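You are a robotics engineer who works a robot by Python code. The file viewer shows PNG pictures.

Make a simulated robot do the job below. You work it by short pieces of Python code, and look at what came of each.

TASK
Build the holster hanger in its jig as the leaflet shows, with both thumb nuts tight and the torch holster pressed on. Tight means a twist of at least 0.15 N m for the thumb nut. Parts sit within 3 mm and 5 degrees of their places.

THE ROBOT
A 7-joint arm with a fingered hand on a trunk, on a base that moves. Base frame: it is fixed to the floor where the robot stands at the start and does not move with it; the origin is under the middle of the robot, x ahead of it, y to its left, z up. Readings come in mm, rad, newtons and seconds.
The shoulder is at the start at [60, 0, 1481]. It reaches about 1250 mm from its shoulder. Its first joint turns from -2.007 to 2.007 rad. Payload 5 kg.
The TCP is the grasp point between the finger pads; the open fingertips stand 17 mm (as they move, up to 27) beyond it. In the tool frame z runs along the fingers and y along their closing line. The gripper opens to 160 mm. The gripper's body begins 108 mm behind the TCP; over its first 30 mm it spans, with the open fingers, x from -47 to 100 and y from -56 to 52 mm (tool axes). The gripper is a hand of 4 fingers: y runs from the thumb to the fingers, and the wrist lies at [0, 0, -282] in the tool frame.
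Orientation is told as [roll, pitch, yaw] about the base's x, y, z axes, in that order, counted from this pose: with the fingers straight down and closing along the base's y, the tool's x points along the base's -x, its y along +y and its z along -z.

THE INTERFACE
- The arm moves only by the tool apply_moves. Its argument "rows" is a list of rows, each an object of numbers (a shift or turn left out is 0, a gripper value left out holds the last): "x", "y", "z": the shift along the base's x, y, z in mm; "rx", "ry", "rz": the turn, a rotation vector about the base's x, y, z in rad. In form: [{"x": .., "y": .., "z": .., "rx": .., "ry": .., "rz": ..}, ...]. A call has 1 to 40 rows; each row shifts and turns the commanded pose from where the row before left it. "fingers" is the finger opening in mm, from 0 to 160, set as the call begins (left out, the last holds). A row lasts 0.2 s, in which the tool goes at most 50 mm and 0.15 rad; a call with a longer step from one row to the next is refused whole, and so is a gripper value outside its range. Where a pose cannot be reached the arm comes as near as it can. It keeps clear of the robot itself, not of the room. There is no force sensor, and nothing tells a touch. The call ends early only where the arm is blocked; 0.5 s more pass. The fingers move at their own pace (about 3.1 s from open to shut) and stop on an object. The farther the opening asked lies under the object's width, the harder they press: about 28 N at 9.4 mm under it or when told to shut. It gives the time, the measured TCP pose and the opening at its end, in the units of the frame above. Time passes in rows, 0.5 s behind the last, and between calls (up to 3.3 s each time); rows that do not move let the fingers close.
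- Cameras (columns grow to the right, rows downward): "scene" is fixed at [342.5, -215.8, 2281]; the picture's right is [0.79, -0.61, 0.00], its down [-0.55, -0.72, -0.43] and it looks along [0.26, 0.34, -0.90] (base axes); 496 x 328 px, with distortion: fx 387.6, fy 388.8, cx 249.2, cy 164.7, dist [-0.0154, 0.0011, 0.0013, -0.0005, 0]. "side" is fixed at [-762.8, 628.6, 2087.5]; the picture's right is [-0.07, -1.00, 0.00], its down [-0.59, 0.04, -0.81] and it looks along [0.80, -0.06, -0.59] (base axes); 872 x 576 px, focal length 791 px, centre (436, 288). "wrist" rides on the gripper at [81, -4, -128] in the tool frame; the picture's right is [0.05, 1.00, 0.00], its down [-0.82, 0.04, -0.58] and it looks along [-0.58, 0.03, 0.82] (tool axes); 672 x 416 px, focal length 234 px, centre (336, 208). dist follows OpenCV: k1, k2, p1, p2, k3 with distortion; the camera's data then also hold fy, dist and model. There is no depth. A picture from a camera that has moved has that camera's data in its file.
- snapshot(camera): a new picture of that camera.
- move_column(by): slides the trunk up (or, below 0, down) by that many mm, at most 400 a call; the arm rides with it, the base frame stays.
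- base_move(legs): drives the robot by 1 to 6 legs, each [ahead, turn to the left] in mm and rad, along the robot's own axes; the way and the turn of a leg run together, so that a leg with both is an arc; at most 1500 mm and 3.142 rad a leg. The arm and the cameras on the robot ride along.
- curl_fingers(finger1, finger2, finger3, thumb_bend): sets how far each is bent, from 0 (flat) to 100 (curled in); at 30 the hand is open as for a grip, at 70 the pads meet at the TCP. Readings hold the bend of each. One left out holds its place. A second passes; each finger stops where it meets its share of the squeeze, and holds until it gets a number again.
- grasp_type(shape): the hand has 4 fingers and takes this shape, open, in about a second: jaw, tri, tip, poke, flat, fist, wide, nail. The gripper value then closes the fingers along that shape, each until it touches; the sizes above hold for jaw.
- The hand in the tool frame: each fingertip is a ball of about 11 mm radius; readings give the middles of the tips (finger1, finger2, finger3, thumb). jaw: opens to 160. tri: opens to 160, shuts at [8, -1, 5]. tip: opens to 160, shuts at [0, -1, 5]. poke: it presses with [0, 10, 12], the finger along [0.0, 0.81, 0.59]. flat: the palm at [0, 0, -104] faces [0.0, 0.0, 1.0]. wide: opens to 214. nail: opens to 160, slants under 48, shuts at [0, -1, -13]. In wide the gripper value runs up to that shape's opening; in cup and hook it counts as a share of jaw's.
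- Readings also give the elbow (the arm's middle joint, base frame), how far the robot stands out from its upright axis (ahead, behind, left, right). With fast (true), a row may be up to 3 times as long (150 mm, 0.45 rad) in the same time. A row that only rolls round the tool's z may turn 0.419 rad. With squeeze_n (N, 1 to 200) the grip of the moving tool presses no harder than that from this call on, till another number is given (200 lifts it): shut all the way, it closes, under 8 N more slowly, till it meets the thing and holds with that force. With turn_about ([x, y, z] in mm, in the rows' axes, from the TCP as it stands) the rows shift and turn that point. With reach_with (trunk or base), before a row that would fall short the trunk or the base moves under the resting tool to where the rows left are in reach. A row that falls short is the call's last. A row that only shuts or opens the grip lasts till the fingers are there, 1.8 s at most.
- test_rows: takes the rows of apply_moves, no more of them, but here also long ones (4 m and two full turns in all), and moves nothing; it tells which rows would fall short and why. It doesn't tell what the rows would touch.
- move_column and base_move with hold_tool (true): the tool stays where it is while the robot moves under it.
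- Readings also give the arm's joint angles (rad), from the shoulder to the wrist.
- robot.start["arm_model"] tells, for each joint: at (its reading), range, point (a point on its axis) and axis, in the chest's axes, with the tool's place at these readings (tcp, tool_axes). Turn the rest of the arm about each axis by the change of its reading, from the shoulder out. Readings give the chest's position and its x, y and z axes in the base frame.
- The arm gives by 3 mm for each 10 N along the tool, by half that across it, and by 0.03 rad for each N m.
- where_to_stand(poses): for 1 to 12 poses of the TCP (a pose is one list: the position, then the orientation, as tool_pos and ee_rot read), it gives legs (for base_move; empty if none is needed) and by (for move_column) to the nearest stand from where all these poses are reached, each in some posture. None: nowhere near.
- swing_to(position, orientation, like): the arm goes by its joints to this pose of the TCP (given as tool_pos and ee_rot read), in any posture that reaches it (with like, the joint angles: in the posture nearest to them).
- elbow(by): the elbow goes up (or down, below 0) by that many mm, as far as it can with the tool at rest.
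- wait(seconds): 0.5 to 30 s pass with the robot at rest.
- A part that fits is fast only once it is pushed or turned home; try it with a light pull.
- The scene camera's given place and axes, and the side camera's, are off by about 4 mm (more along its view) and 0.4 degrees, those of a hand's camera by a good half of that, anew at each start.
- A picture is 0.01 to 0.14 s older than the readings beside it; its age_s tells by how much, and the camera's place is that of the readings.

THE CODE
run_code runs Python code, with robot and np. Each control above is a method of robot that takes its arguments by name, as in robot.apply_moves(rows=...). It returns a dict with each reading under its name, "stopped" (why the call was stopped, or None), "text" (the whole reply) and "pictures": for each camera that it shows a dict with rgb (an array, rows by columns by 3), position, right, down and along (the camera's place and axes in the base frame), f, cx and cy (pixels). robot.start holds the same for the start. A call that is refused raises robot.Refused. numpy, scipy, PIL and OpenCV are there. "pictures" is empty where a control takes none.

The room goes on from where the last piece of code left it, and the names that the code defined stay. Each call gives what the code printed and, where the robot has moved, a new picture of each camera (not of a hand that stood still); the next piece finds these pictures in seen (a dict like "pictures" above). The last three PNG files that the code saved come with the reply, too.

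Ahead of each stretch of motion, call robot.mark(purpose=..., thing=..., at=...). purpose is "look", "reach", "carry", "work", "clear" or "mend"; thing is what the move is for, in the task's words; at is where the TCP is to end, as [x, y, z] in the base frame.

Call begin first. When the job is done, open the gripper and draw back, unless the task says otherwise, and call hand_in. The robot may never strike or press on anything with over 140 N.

Request:
begin()

```text
The code runs in /workdir/runs/start0.
clock: 0.0
tool_pos: [438.8, -402.7, 1100.6]
ee_rot: [0.001, -0.001, 0.001]
grip_width: 160.0
shape: jaw
bend: [30.0, 30.0, 30.0, 30.0]
fingertips: [[30.1, 89.9, 6.1], [0.4, 89.9, 6.8], [-30.0, 90.0, 6.0], [-0.1, -92.4, 3.6]]
joint angles: [0.916, 0.77, 0.119, 2.08, -0.278, 0.305, -2.136]
elbow: [294.1, -296.2, 1808.9]
trunk travel left (down, up): [-836.0, 154.0]
robot x, y, heading: [0.3, -2.1, -0.004]
stands out: [505.0, 310.0, 350.0, 511.0]
chest position: [-0.3, -0.5, 1481.3]
chest axes: [[1.0, 0.0, -0.0001], [0.0, 1.0, 0.0001], [0.0001, -0.0001, 1.0]]
at 0 s; pictures: scene, wrist, side
```

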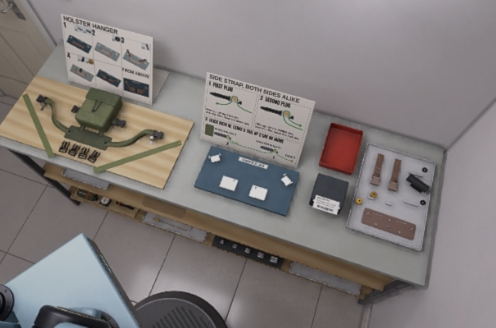

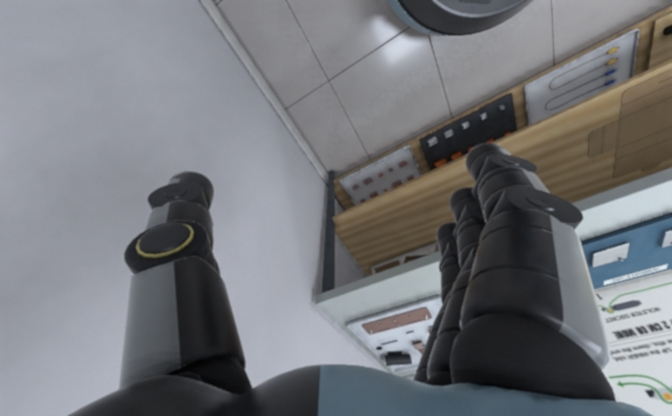

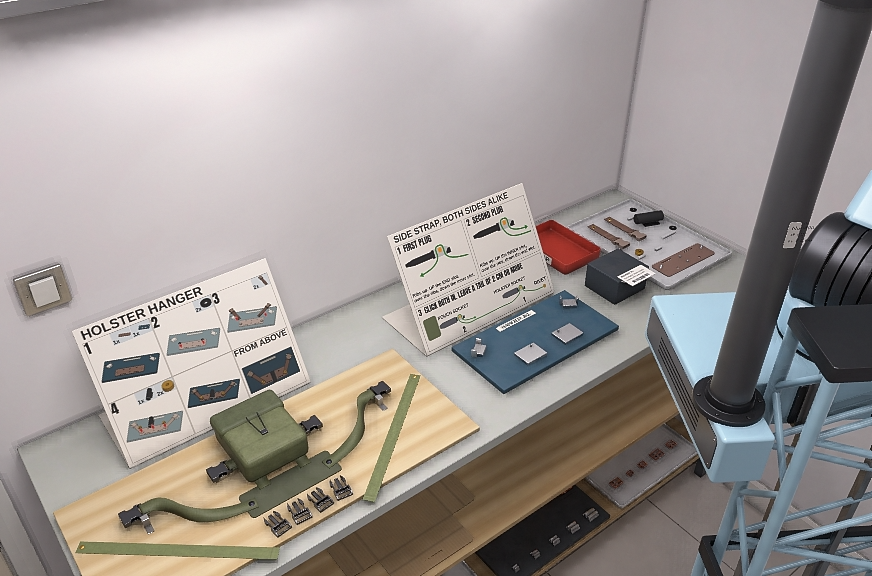

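```python
from PIL import Image
import cv2, json
print(robot.start.keys())
for k,v in robot.start.items():
    if k not in('pictures','text'): print(k,v)
P=robot.start['pictures']
for k,v in P.items():
    print(k,{a:b for a,b in v.items() if a!='rgb'})
def crop(pic,box,s,name):
    im=Image.fromarray(pic['rgb'] if isinstance(pic,dict) else pic).crop(box)
    im=im.resize((int(im.width*s),int(im.height*s)),Image.LANCZOS); im.save(name); return im
crop(P['side'],(60,250,330,480),5,'a.png')
crop(P['scene'],(50,5,170,115),10,'b.png')
crop(P['scene'],(300,110,450,260),8,'c.png')
```

```text
dict_keys(['stopped', 'text', 'clock', 'tool_pos', 'ee_rot', 'grip_width', 'shape', 'bend', 'fingertips', 'joint angles', 'elbow', 'trunk travel left (down, up)', 'robot x, y, heading', 'stands out', 'chest position', 'chest axes', 'pictures', 'arm_model'])
stopped None
clock 0.0
tool_pos [438.8, -402.7, 1100.6]
ee_rot [0.001, -0.001, 0.001]
grip_width 160.0
shape jaw
bend [30.0, 30.0, 30.0, 30.0]
fingertips [[30.1, 89.9, 6.1], [0.4, 89.9, 6.8], [-30.0, 90.0, 6.0], [-0.1, -92.4, 3.6]]
joint angles [0.916, 0.77, 0.119, 2.08, -0.278, 0.305, -2.136]
elbow [294.1, -296.2, 1808.9]
trunk travel left (down, up) [-836.0, 154.0]
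robot x, y, heading [0.3, -2.1, -0.004]
stands out [505.0, 310.0, 350.0, 511.0]
chest position [-0.3, -0.5, 1481.3]
chest axes [[1.0, 0.0, -0.0001], [0.0, 1.0, 0.0001], [0.0001, -0.0001, 1.0]]
arm_model {'at': [0.91647, 0.77056, 0.11868, 2.08061, -0.27751, 0.30491, -2.13663], 'range': [[-1.95477, 1.95477], [-0.31416, 2.70526], [-2.56563, 2.56563], [0.03491, 2.56563], [-2.86234, 2.86234], [-2.00713, 2.00713], [-3.00197, 3.00197]], 'point': [[59.9, 0.2, -99.9], [59.9, 0.2, 0.1], [123.4, -82.6, 107.6], [294.3, -297.0, 328.4], [358.8, -352.0, 200.3], [438.3, -402.4, -98.6], [438.3, -402.4, -168.6]], 'axis': [[0.0001, -0.0001, -1.0], [0.7934, 0.6086, 0.0], [0.4239, -0.5526, 0.7176], [0.7362, 0.6718, 0.0824], [0.2537, -0.161, -0.9538], [0.5362, 0.8441, 0.0001], [0.0003, -0.0001, -1.0]], 'slides': [False, False, False, False, False, False, False], 'tcp': [438.4, -402.4, -380.3], 'tool_axes': [[-1.0, 0.0, -0.0003], [0.0, 1.0, -0.0001], [0.0003, -0.0001, -1.0]]}
scene {'position': array([ 342.5, -215.8, 2281. ]), 'right': array([ 0.7938, -0.6082,  0.    ]), 'down': array([-0.5491, -0.7167, -0.4298]), 'along': array([ 0.2614,  0.3412, -0.9029]), 'f': 387.6, 'cx': 249.2, 'cy': 164.7, 'fy': 388.8, 'dist': array([-0.0154,  0.0011,  0.0013, -0.0005,  0.    ]), 'model': 'radial', 'age_s': 0.044}
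wrist {'position': array([ 357. , -405.5, 1229.5]), 'right': array([-5.010e-02,  9.988e-01, -1.000e-04]), 'down': array([0.8148, 0.041 , 0.5783]), 'along': array([ 0.5776,  0.029 , -0.8158]), 'f': 234.4, 'cx': 336.0, 'cy': 208.0, 'age_s': 0.022}
side {'position': array([-762.8,  628.6, 2087.5]), 'right': array([-0.0713, -0.9975,  0.    ]), 'down': array([-0.5906,  0.0422, -0.8059]), 'along': array([ 0.8038, -0.0575, -0.5921]), 'f': 791.3, 'cx': 436.0, 'cy': 288.0, 'age_s': 0.025}
at 0 s; pictures: a.png, b.png, c.png
```

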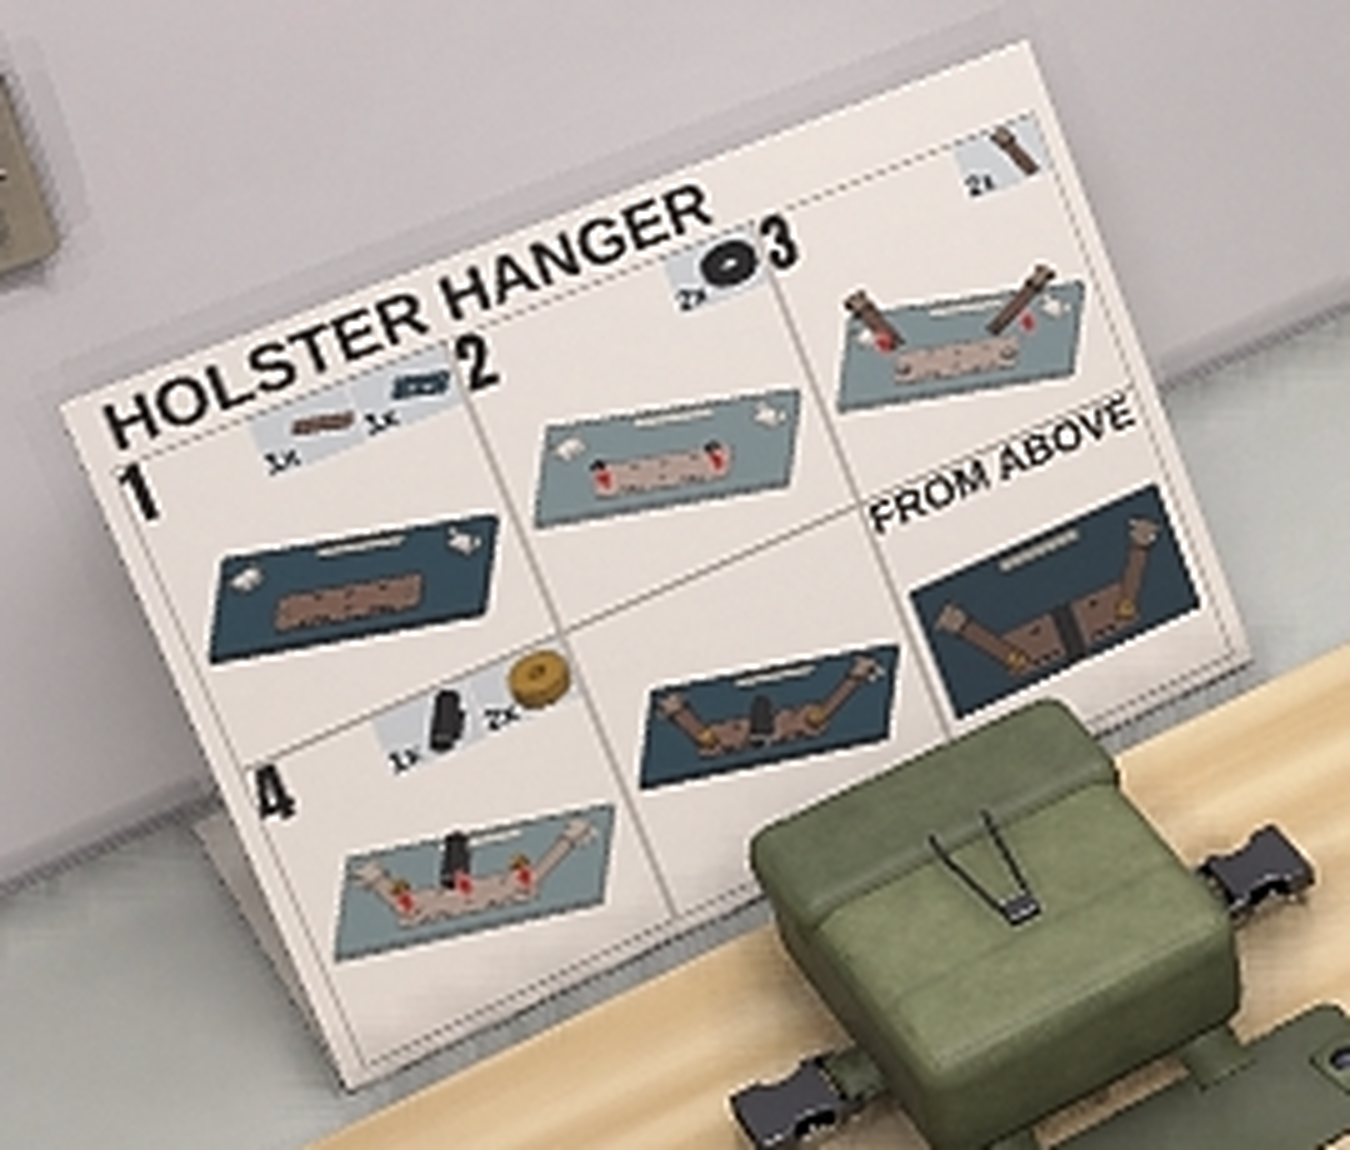

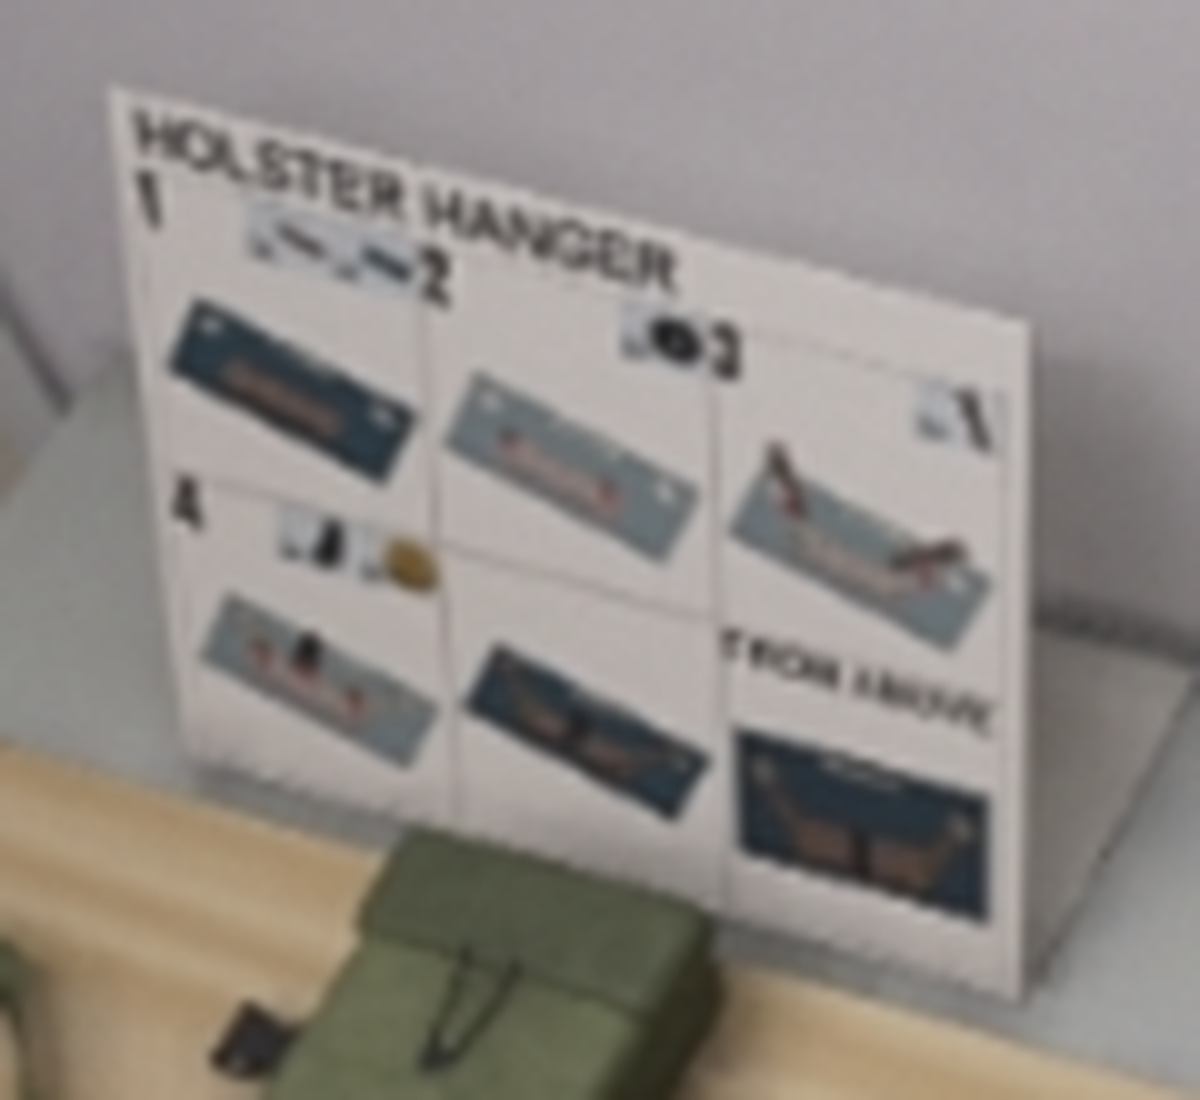

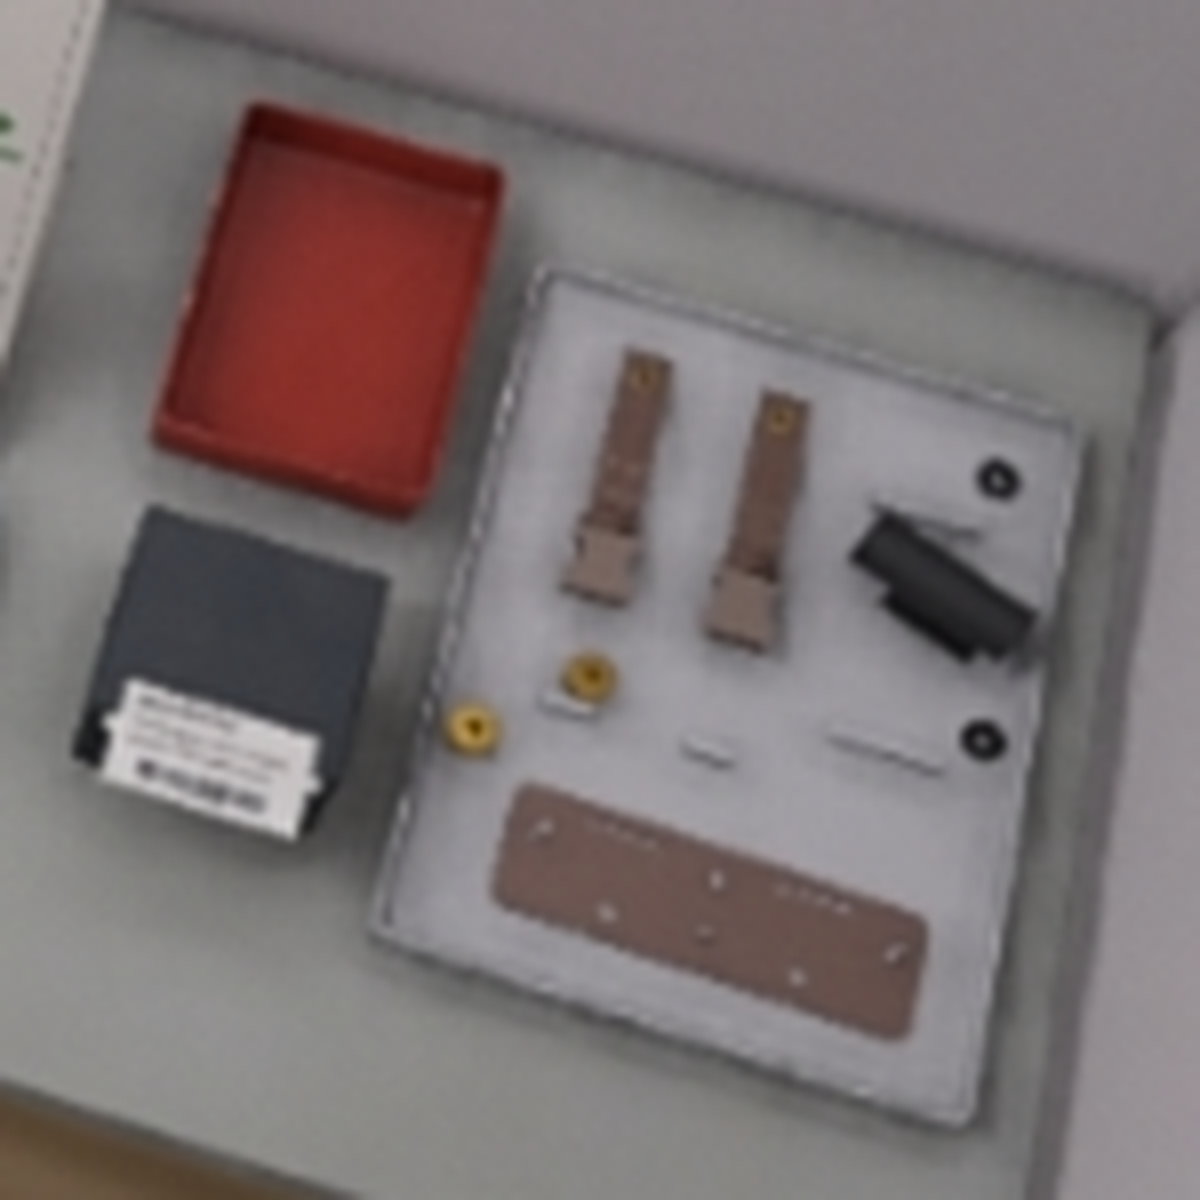

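```python
crop(P['side'],(440,275,630,400),7,'a.png')
crop(P['side'],(560,185,745,310),7,'b.png')
crop(P['scene'],(185,135,310,225),10,'c.png')
```

```text
at 0 s; pictures: a.png, b.png, c.png
```

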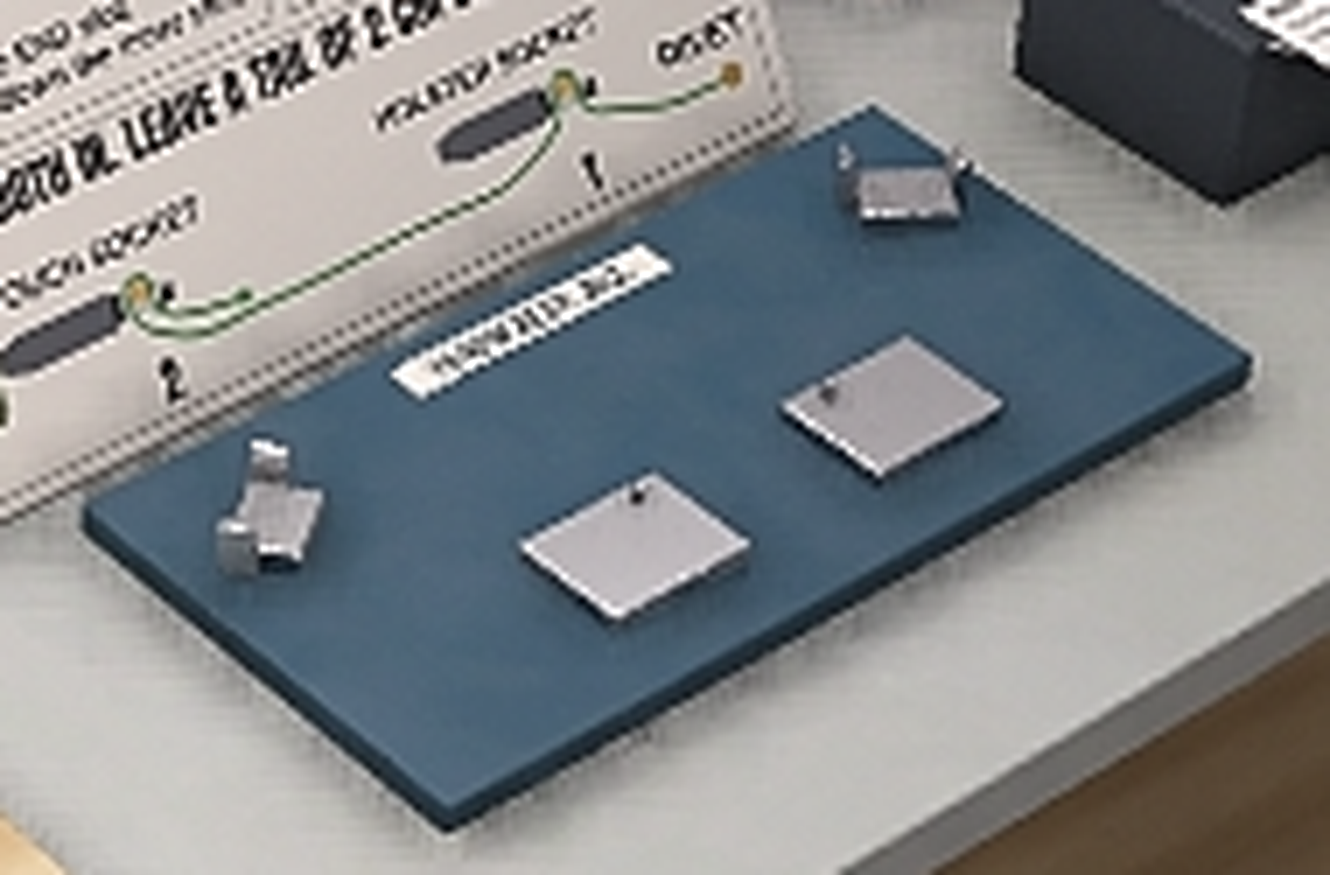

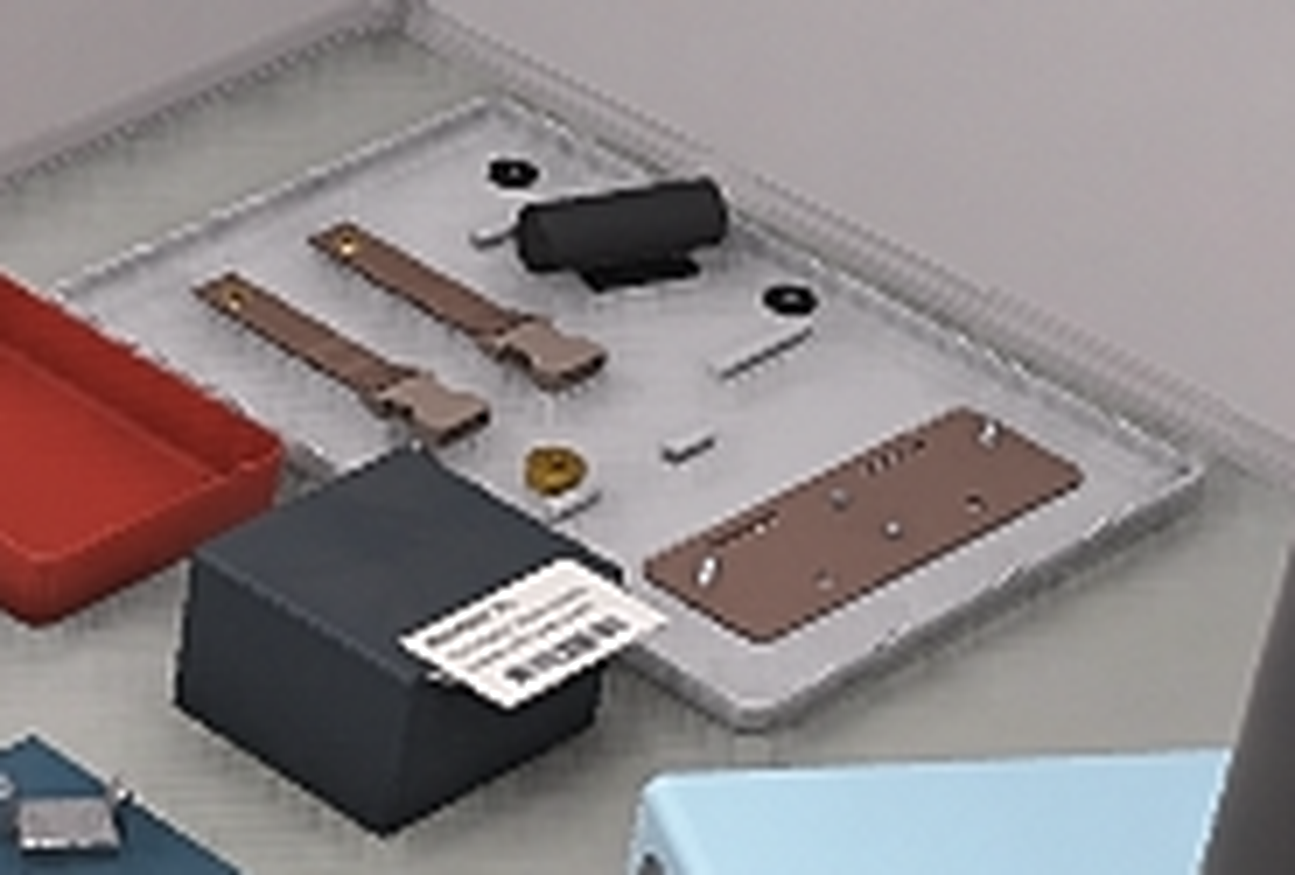

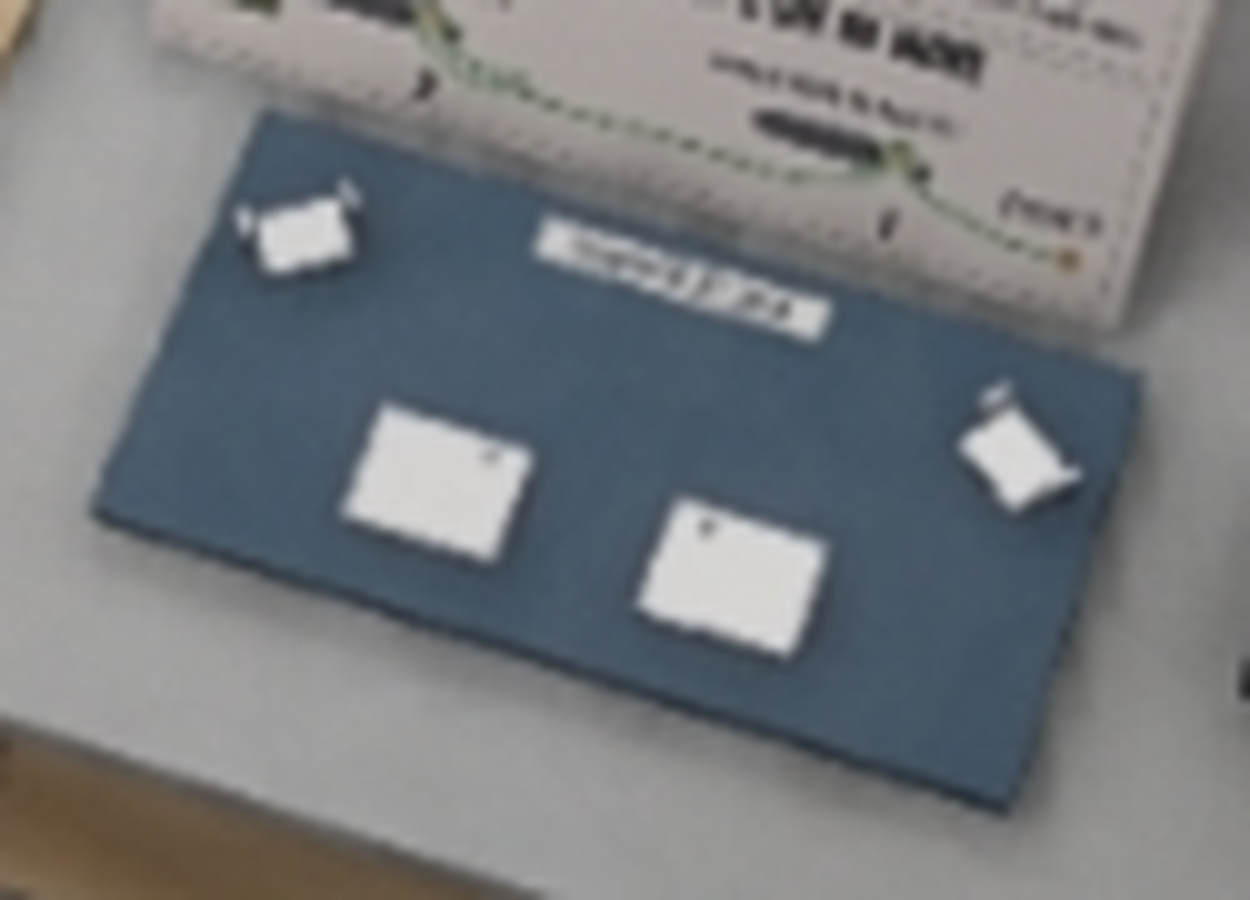

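```python
from scipy.spatial.transform import Rotation as Rot
def ray(c,u,v):
    fy=c.get('fy',c['f'])
    if 'dist' in c and c['dist'] is not None:
        K=np.array([[c['f'],0,c['cx']],[0,fy,c['cy']],[0,0,1.]])
        x,y=cv2.undistortPoints(np.array([[[u,v]]],float),K,np.array(c['dist'],float))[0,0]
    else: x,y=(u-c['cx'])/c['f'],(v-c['cy'])/fy
    d=x*np.array(c['right'])+y*np.array(c['down'])+np.array(c['along'])
    return np.array(c['position'],float),d/np.linalg.norm(d)
def proj(c,p):
    p=np.atleast_2d(np.array(p,float))-np.array(c['position'])
    q=np.stack([p@c['right'],p@c['down'],p@c['along']],1)
    fy=c.get('fy',c['f'])
    K=np.array([[c['f'],0,c['cx']],[0,fy,c['cy']],[0,0,1.]])
    d=np.array(c['dist'],float) if c.get('dist') is not None else np.zeros(5)
    return cv2.projectPoints(q,np.zeros(3),np.zeros(3),K,d)[0][:,0]
def onz(c,u,v,z):
    o,d=ray(c,u,v); return o+d*(z-o[2])/d[2]
def tri(obs):
    A=np.zeros((3,3));b=np.zeros(3)
    for c,u,v in obs:
        o,d=ray(c,u,v);M=np.eye(3)-np.outer(d,d);A+=M;b+=M@o
    p=np.linalg.solve(A,b)
    return p,[np.round(proj(c,p)[0]-[u,v],1) for c,u,v in obs]
np.set_printoptions(precision=1,suppress=True,linewidth=150)
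S,D=P['scene'],P['side']
def cs(box,s,x,y): return box[0]+x/s,box[1]+y/s
pairs={'jig BL':((262,112),(85,512)),'jig BR':((1143,372),(872,104)),'jig FR':((1010,800),(1252,357)),'jig FL':((92,508),(447,812)),
'padL FL':((342,514),(615,618)),'padL BR':((533,452),(655,472)),'padR FR':((790,657),(1003,402)),'padR BL':((680,497),(780,406)),'pinL':((490,457),(637,495)),'pinR':((707,527),(828,392))}
for k,(a,b) in pairs.items():
    print(k,*tri([(S,*cs((185,135),10,*a)),(D,*cs((440,275),7,*b))]))
pairs={'washer1':((997,480),(513,172)),'washer2':((983,740),(790,298)),'nut1':((590,676),(555,465)),'eye1':((643,378),(234,298)),'eye2':((780,418),(347,243)),'studL':((542,828),(708,572)),'studR':((895,952),(989,433)),
'snap1':((716,880),(841,497)),'snap2':((705,935),(893,527)),'hole1':((607,912),(825,580)),'hole2':((796,975),(975,505)),'tray FL':((372,935),(752,715)),'tray FR':((968,1125),(1200,465)),'tray BR':((1080,420),(497,97)),'box':((150,507),(190,555)),'holster':((945,590),(622,220))}
for k,(a,b) in pairs.items():
    print(k,*tri([(S,*cs((300,110),8,*a)),(D,*cs((560,185),7,*b))]))
print('leaflet2 TL',*tri([(S,207,72),(D,387,235)]))
print('leaflet2 TR',*tri([(S,315,101),(D,522,183)]))
print('leaflet2 BR',*tri([(S,296.5,168),(D,554,293)]))
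print('leaflet1 TL',*tri([(S,61,14),(D,72,330)]))
print('leaflet1 TR',*tri([(S,153,37),(D,265,258)]))
print('leaflet1 BR',*tri([(S,152,105),(D,310,383)]))
print('corner',*tri([(S,445,150),(D,618,189)]))
```

```text
jig BL [681.8 488.9 844.5] [array([0. , 0.8]), array([-1.1, -0.9])]
jig BR [896.5 172.2 844.9] [array([0.1, 1.1]), array([-1.4, -1. ])]
jig FR [738.7  66.9 842.7] [array([0. , 1.1]), array([-1.4, -0.9])]
jig FL [525.7 384.9 843.8] [array([0. , 0.6]), array([-0.9, -0.6])]
padL FL [601.7 318.1 855. ] [array([0. , 0.5]), array([-0.7, -0.5])]
padL BR [677.3 292.5 854.2] [array([0. , 0.8]), array([-1.1, -0.8])]
padR FR [706.1 163.6 853. ] [array([0. , 0.5]), array([-0.7, -0.5])]
padR BL [712.7 242.2 851.6] [array([0. , 0.9]), array([-1.1, -0.8])]
pinL [662.2 301.  856.6] [array([0. , 0.7]), array([-0.9, -0.6])]
pinR [712.7 224.9 856.2] [array([0. , 0.7]), array([-0.8, -0.6])]
washer1 [1321.1 -131.8  827.7] [array([0.1, 1.4]), array([-1.5, -1. ])]
washer2 [1208.7 -222.6  826.7] [array([0.1, 1.2]), array([-1.3, -0.8])]
nut1 [1071.6  -79.8  838.3] [array([0.1, 1.1]), array([-1.2, -0.8])]
eye1 [1212.8   20.1  835.9] [array([0.1, 1.3]), array([-1.4, -1.1])]
eye2 [1253.   -39.2  835.9] [array([0.1, 1.2]), array([-1.3, -1. ])]
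studL [ 998.3 -121.3  833.9] [array([0.1, 1.1]), array([-1.3, -0.8])]
studR [1090.9 -268.7  831.7] [array([0.1, 1. ]), array([-1.1, -0.6])]
snap1 [1047.2 -191.4  833.4] [array([0.1, 1.1]), array([-1.3, -0.8])]
snap2 [1024.1 -206.4  832.9] [array([0.1, 0.8]), array([-0.9, -0.5])]
hole1 [ 996.3 -169.8  828.5] [array([0.1, 0.9]), array([-1.1, -0.6])]
hole2 [1046.4 -247.8  827.2] [array([0.1, 1.1]), array([-1.3, -0.7])]
tray FL [ 895.1 -108.2  838.1] [array([0. , 0.6]), array([-0.7, -0.4])]
tray FR [1055.5 -345.2  834.7] [array([0.1, 0.6]), array([-0.6, -0.3])]
tray BR [1374.7 -136.8  836.1] [array([0.1, 1.7]), array([-1.8, -1.3])]
box [933.8 108.5 897.6] [array([0.1, 1. ]), array([-1.1, -0.8])]
holster [1241.9 -156.4  848. ] [array([0.1, 0.9]), array([-1. , -0.7])]
leaflet2 TL [ 791.2  633.  1103.4] [array([0.1, 0.7]), array([-0.7, -0.8])]
leaflet2 TR [1028.1  282.6 1099.2] [array([0.1, 1.9]), array([-1.8, -1.8])]
leaflet2 BR [905.5 197.7 829.4] [array([0.1, 1.2]), array([-1.4, -1.1])]
leaflet1 TL [ 483.5 1253.3 1105. ] [array([-0.,  0.]), array([-0., -0.])]
leaflet1 TR [ 718.9  906.5 1103. ] [array([0.2, 1.2]), array([-1.3, -1.5])]
leaflet1 BR [594.  824.7 834.9] [array([0.1, 0.8]), array([-1., -1.])]
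corner [1466.3 -121.9  820.6] [array([0.1, 1.5]), array([-1.5, -1.2])]
at 0 s; pictures: none, as the robot has not moved
```

```python
a=np.arctan2(317.4,213.9); # direction along the bench
U=np.array([np.cos(a),-np.sin(a),0]); V=np.array([np.sin(a),np.cos(a),0]); Z=np.array([0,0,1.])
print(U*1000,V*1000,np.degrees(np.arctan2(V[1],V[0])))
def B(p): p=np.array(p,float); return np.array([p@U,p@V,p[2]])
def W(u,v,z): return u*U+v*V+z*Z
def ortho(c,u0,u1,v0,v1,z,s,name=None,grid=None):
    us=np.arange(u0,u1,1/s); vs=np.arange(v1,v0,-1/s)
    uu,vv=np.meshgrid(us,vs)
    pts=uu[...,None]*U+vv[...,None]*V+z*Z
    p=pts.reshape(-1,3)-c['position']
    zc=p@c['along']; x=p@c['right']/zc; y=p@c['down']/zc
    if c.get('dist') is not None:
        k1,k2,p1,p2,k3=c['dist']; r2=x*x+y*y; f=1+k1*r2+k2*r2**2+k3*r2**3
        x,y=x*f+2*p1*x*y+p2*(r2+2*x*x), y*f+p1*(r2+2*y*y)+2*p2*x*y
    mx=(c['f']*x+c['cx']-0.5).reshape(uu.shape).astype(np.float32); my=(c.get('fy',c['f'])*y+c['cy']-0.5).reshape(uu.shape).astype(np.float32)
    mx[(zc<=0).reshape(uu.shape)]=-100
    im=cv2.remap(np.ascontiguousarray(c['rgb']),mx,my,cv2.INTER_CUBIC)
    if grid:
        ov=im.copy()
        for u in np.arange(np.ceil(u0/grid)*grid,u1,grid):
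            X=int(round((u-u0)*s)); cv2.line(ov,(X,0),(X,im.shape[0]),(0,255,255),1); cv2.putText(im,str(int(u)),(X+2,12),0,0.4,(255,255,0),1); cv2.putText(ov,str(int(u)),(X+2,12),0,0.4,(255,255,0),1)
        for v in np.arange(np.ceil(v0/grid)*grid,v1,grid):
            Y=int(round((v1-v)*s)); cv2.line(ov,(0,Y),(im.shape[1],Y),(0,255,255),1); cv2.putText(im,str(int(v)),(2,Y-2),0,0.4,(255,255,0),1); cv2.putText(ov,str(int(v)),(2,Y-2),0,0.4,(255,255,0),1)
        im=cv2.addWeighted(im,0.7,ov,0.3,0)
    if name: Image.fromarray(im).save(name)
    return im
ortho(S,-100,1050,450,1250,826,1.2,'a.png',50)
ortho(D,-100,1050,450,1250,826,1.2,'b.png',50)
ortho(S,-600,1200,-100,1000,0,0.7,'c.png',100);
```

```text
[ 558.9 -829.3    0. ] [829.3 558.9   0. ] 33.97654403625687
at 0 s; pictures: a.png, b.png, c.png
```

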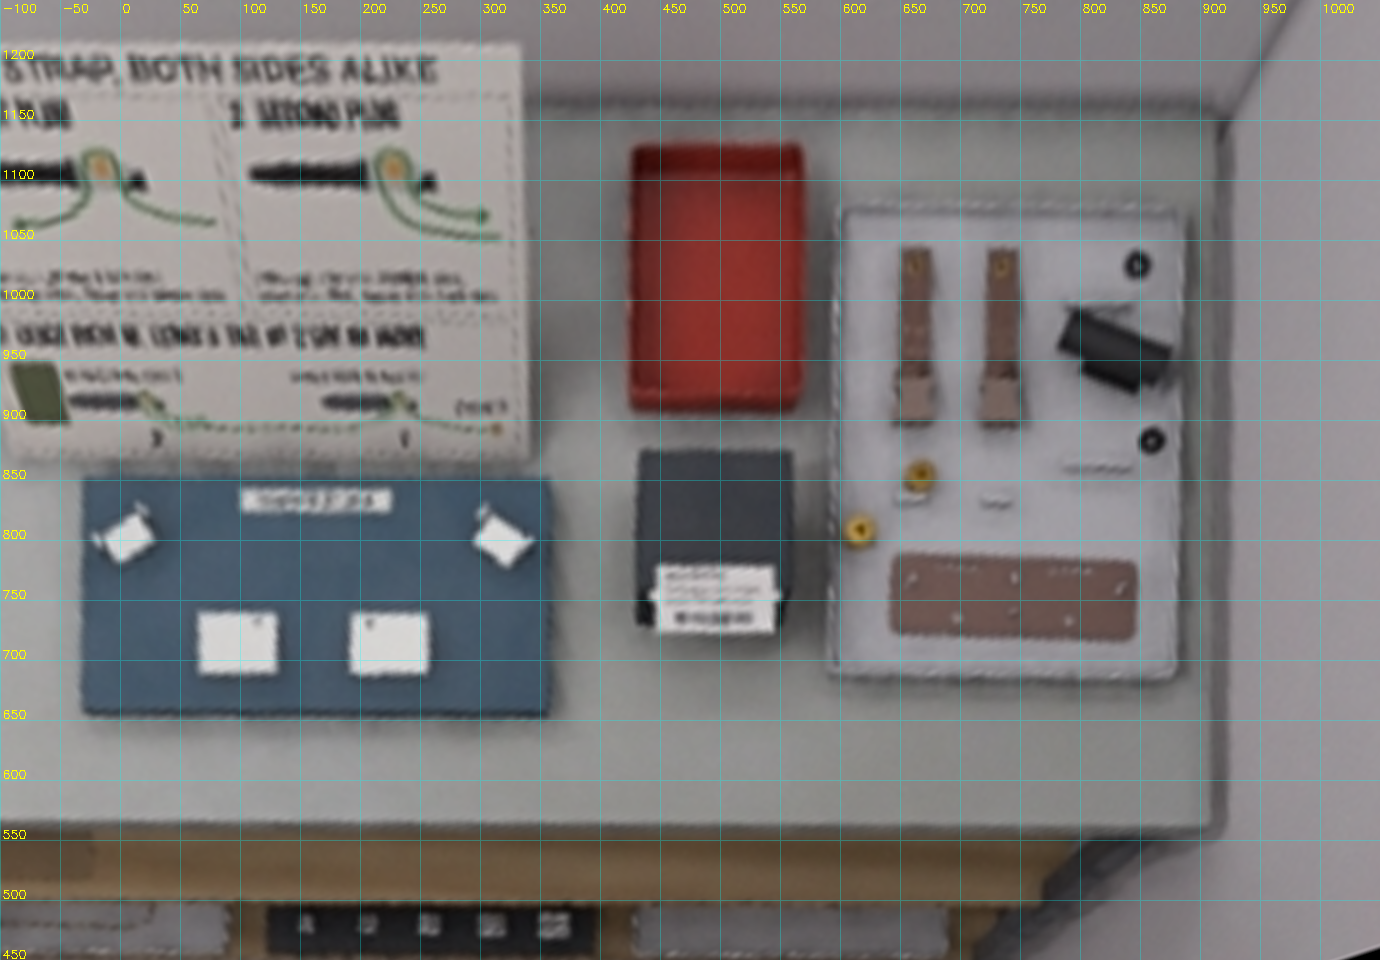

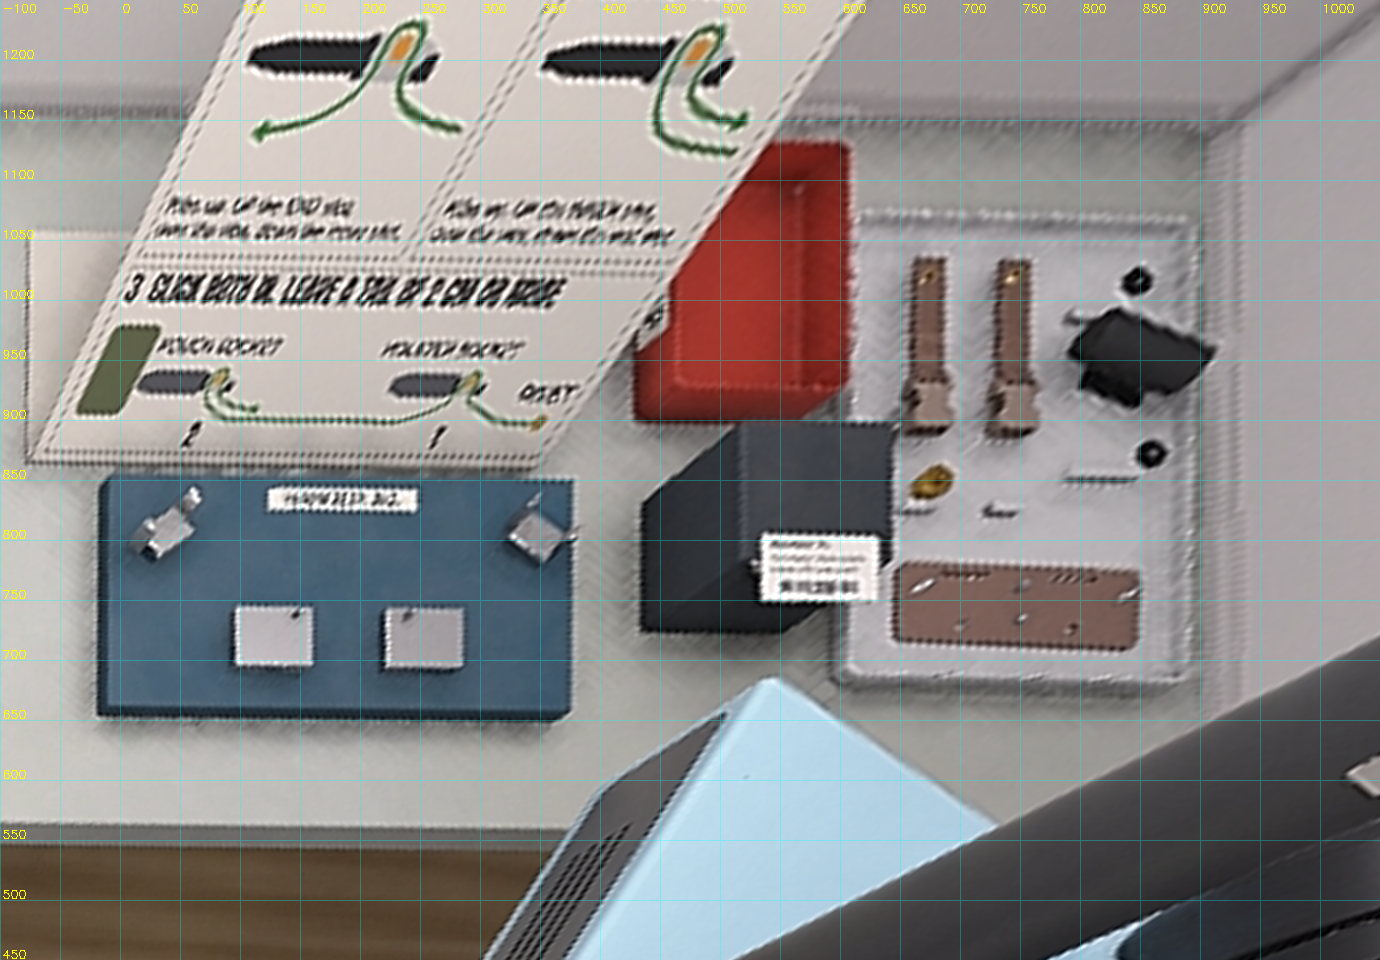

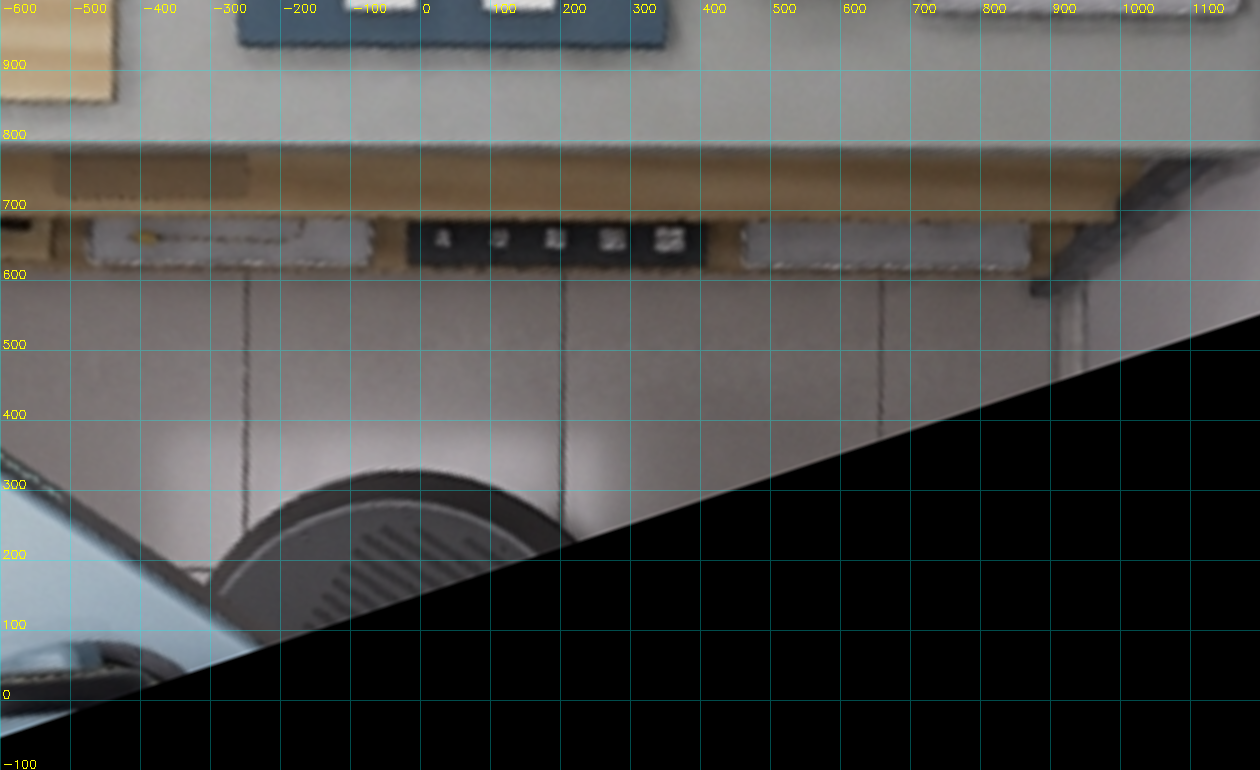

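```python
def avg(cam,n=8):
    ims=[]
    for i in range(n):
        r=robot.snapshot(camera=cam); c=r['pictures'][cam]; ims.append(c['rgb'].astype(np.float32))
    c=dict(c); c['rgb']=np.clip(np.mean(ims,0)+.5,0,255).astype(np.uint8); c['sd']=float(np.std(ims,0).mean()); return c
D=avg('side',10); S=avg('scene',10); print(D['sd'],S['sd'])
print(robot.snapshot(camera='side')['text'])
src=np.float32([[72,330.5],[265.5,258],[310.5,383],[130,467.5]])-0.5
H=cv2.getPerspectiveTransform(src,np.float32([[0,0],[1680,0],[1680,1200],[0,1200]]))
im=cv2.warpPerspective(D['rgb'],H,(1680,1200),flags=cv2.INTER_LANCZOS4)
Image.fromarray(im).save('a.png')
g=(255*(im[600:1200].astype(float)/255)**0.55).astype(np.uint8)
Image.fromarray(g).save('b.png')
```

```text
0.7049475312232971 0.706788957118988
taken
at 0 s; pictures: a.png, b.png
```

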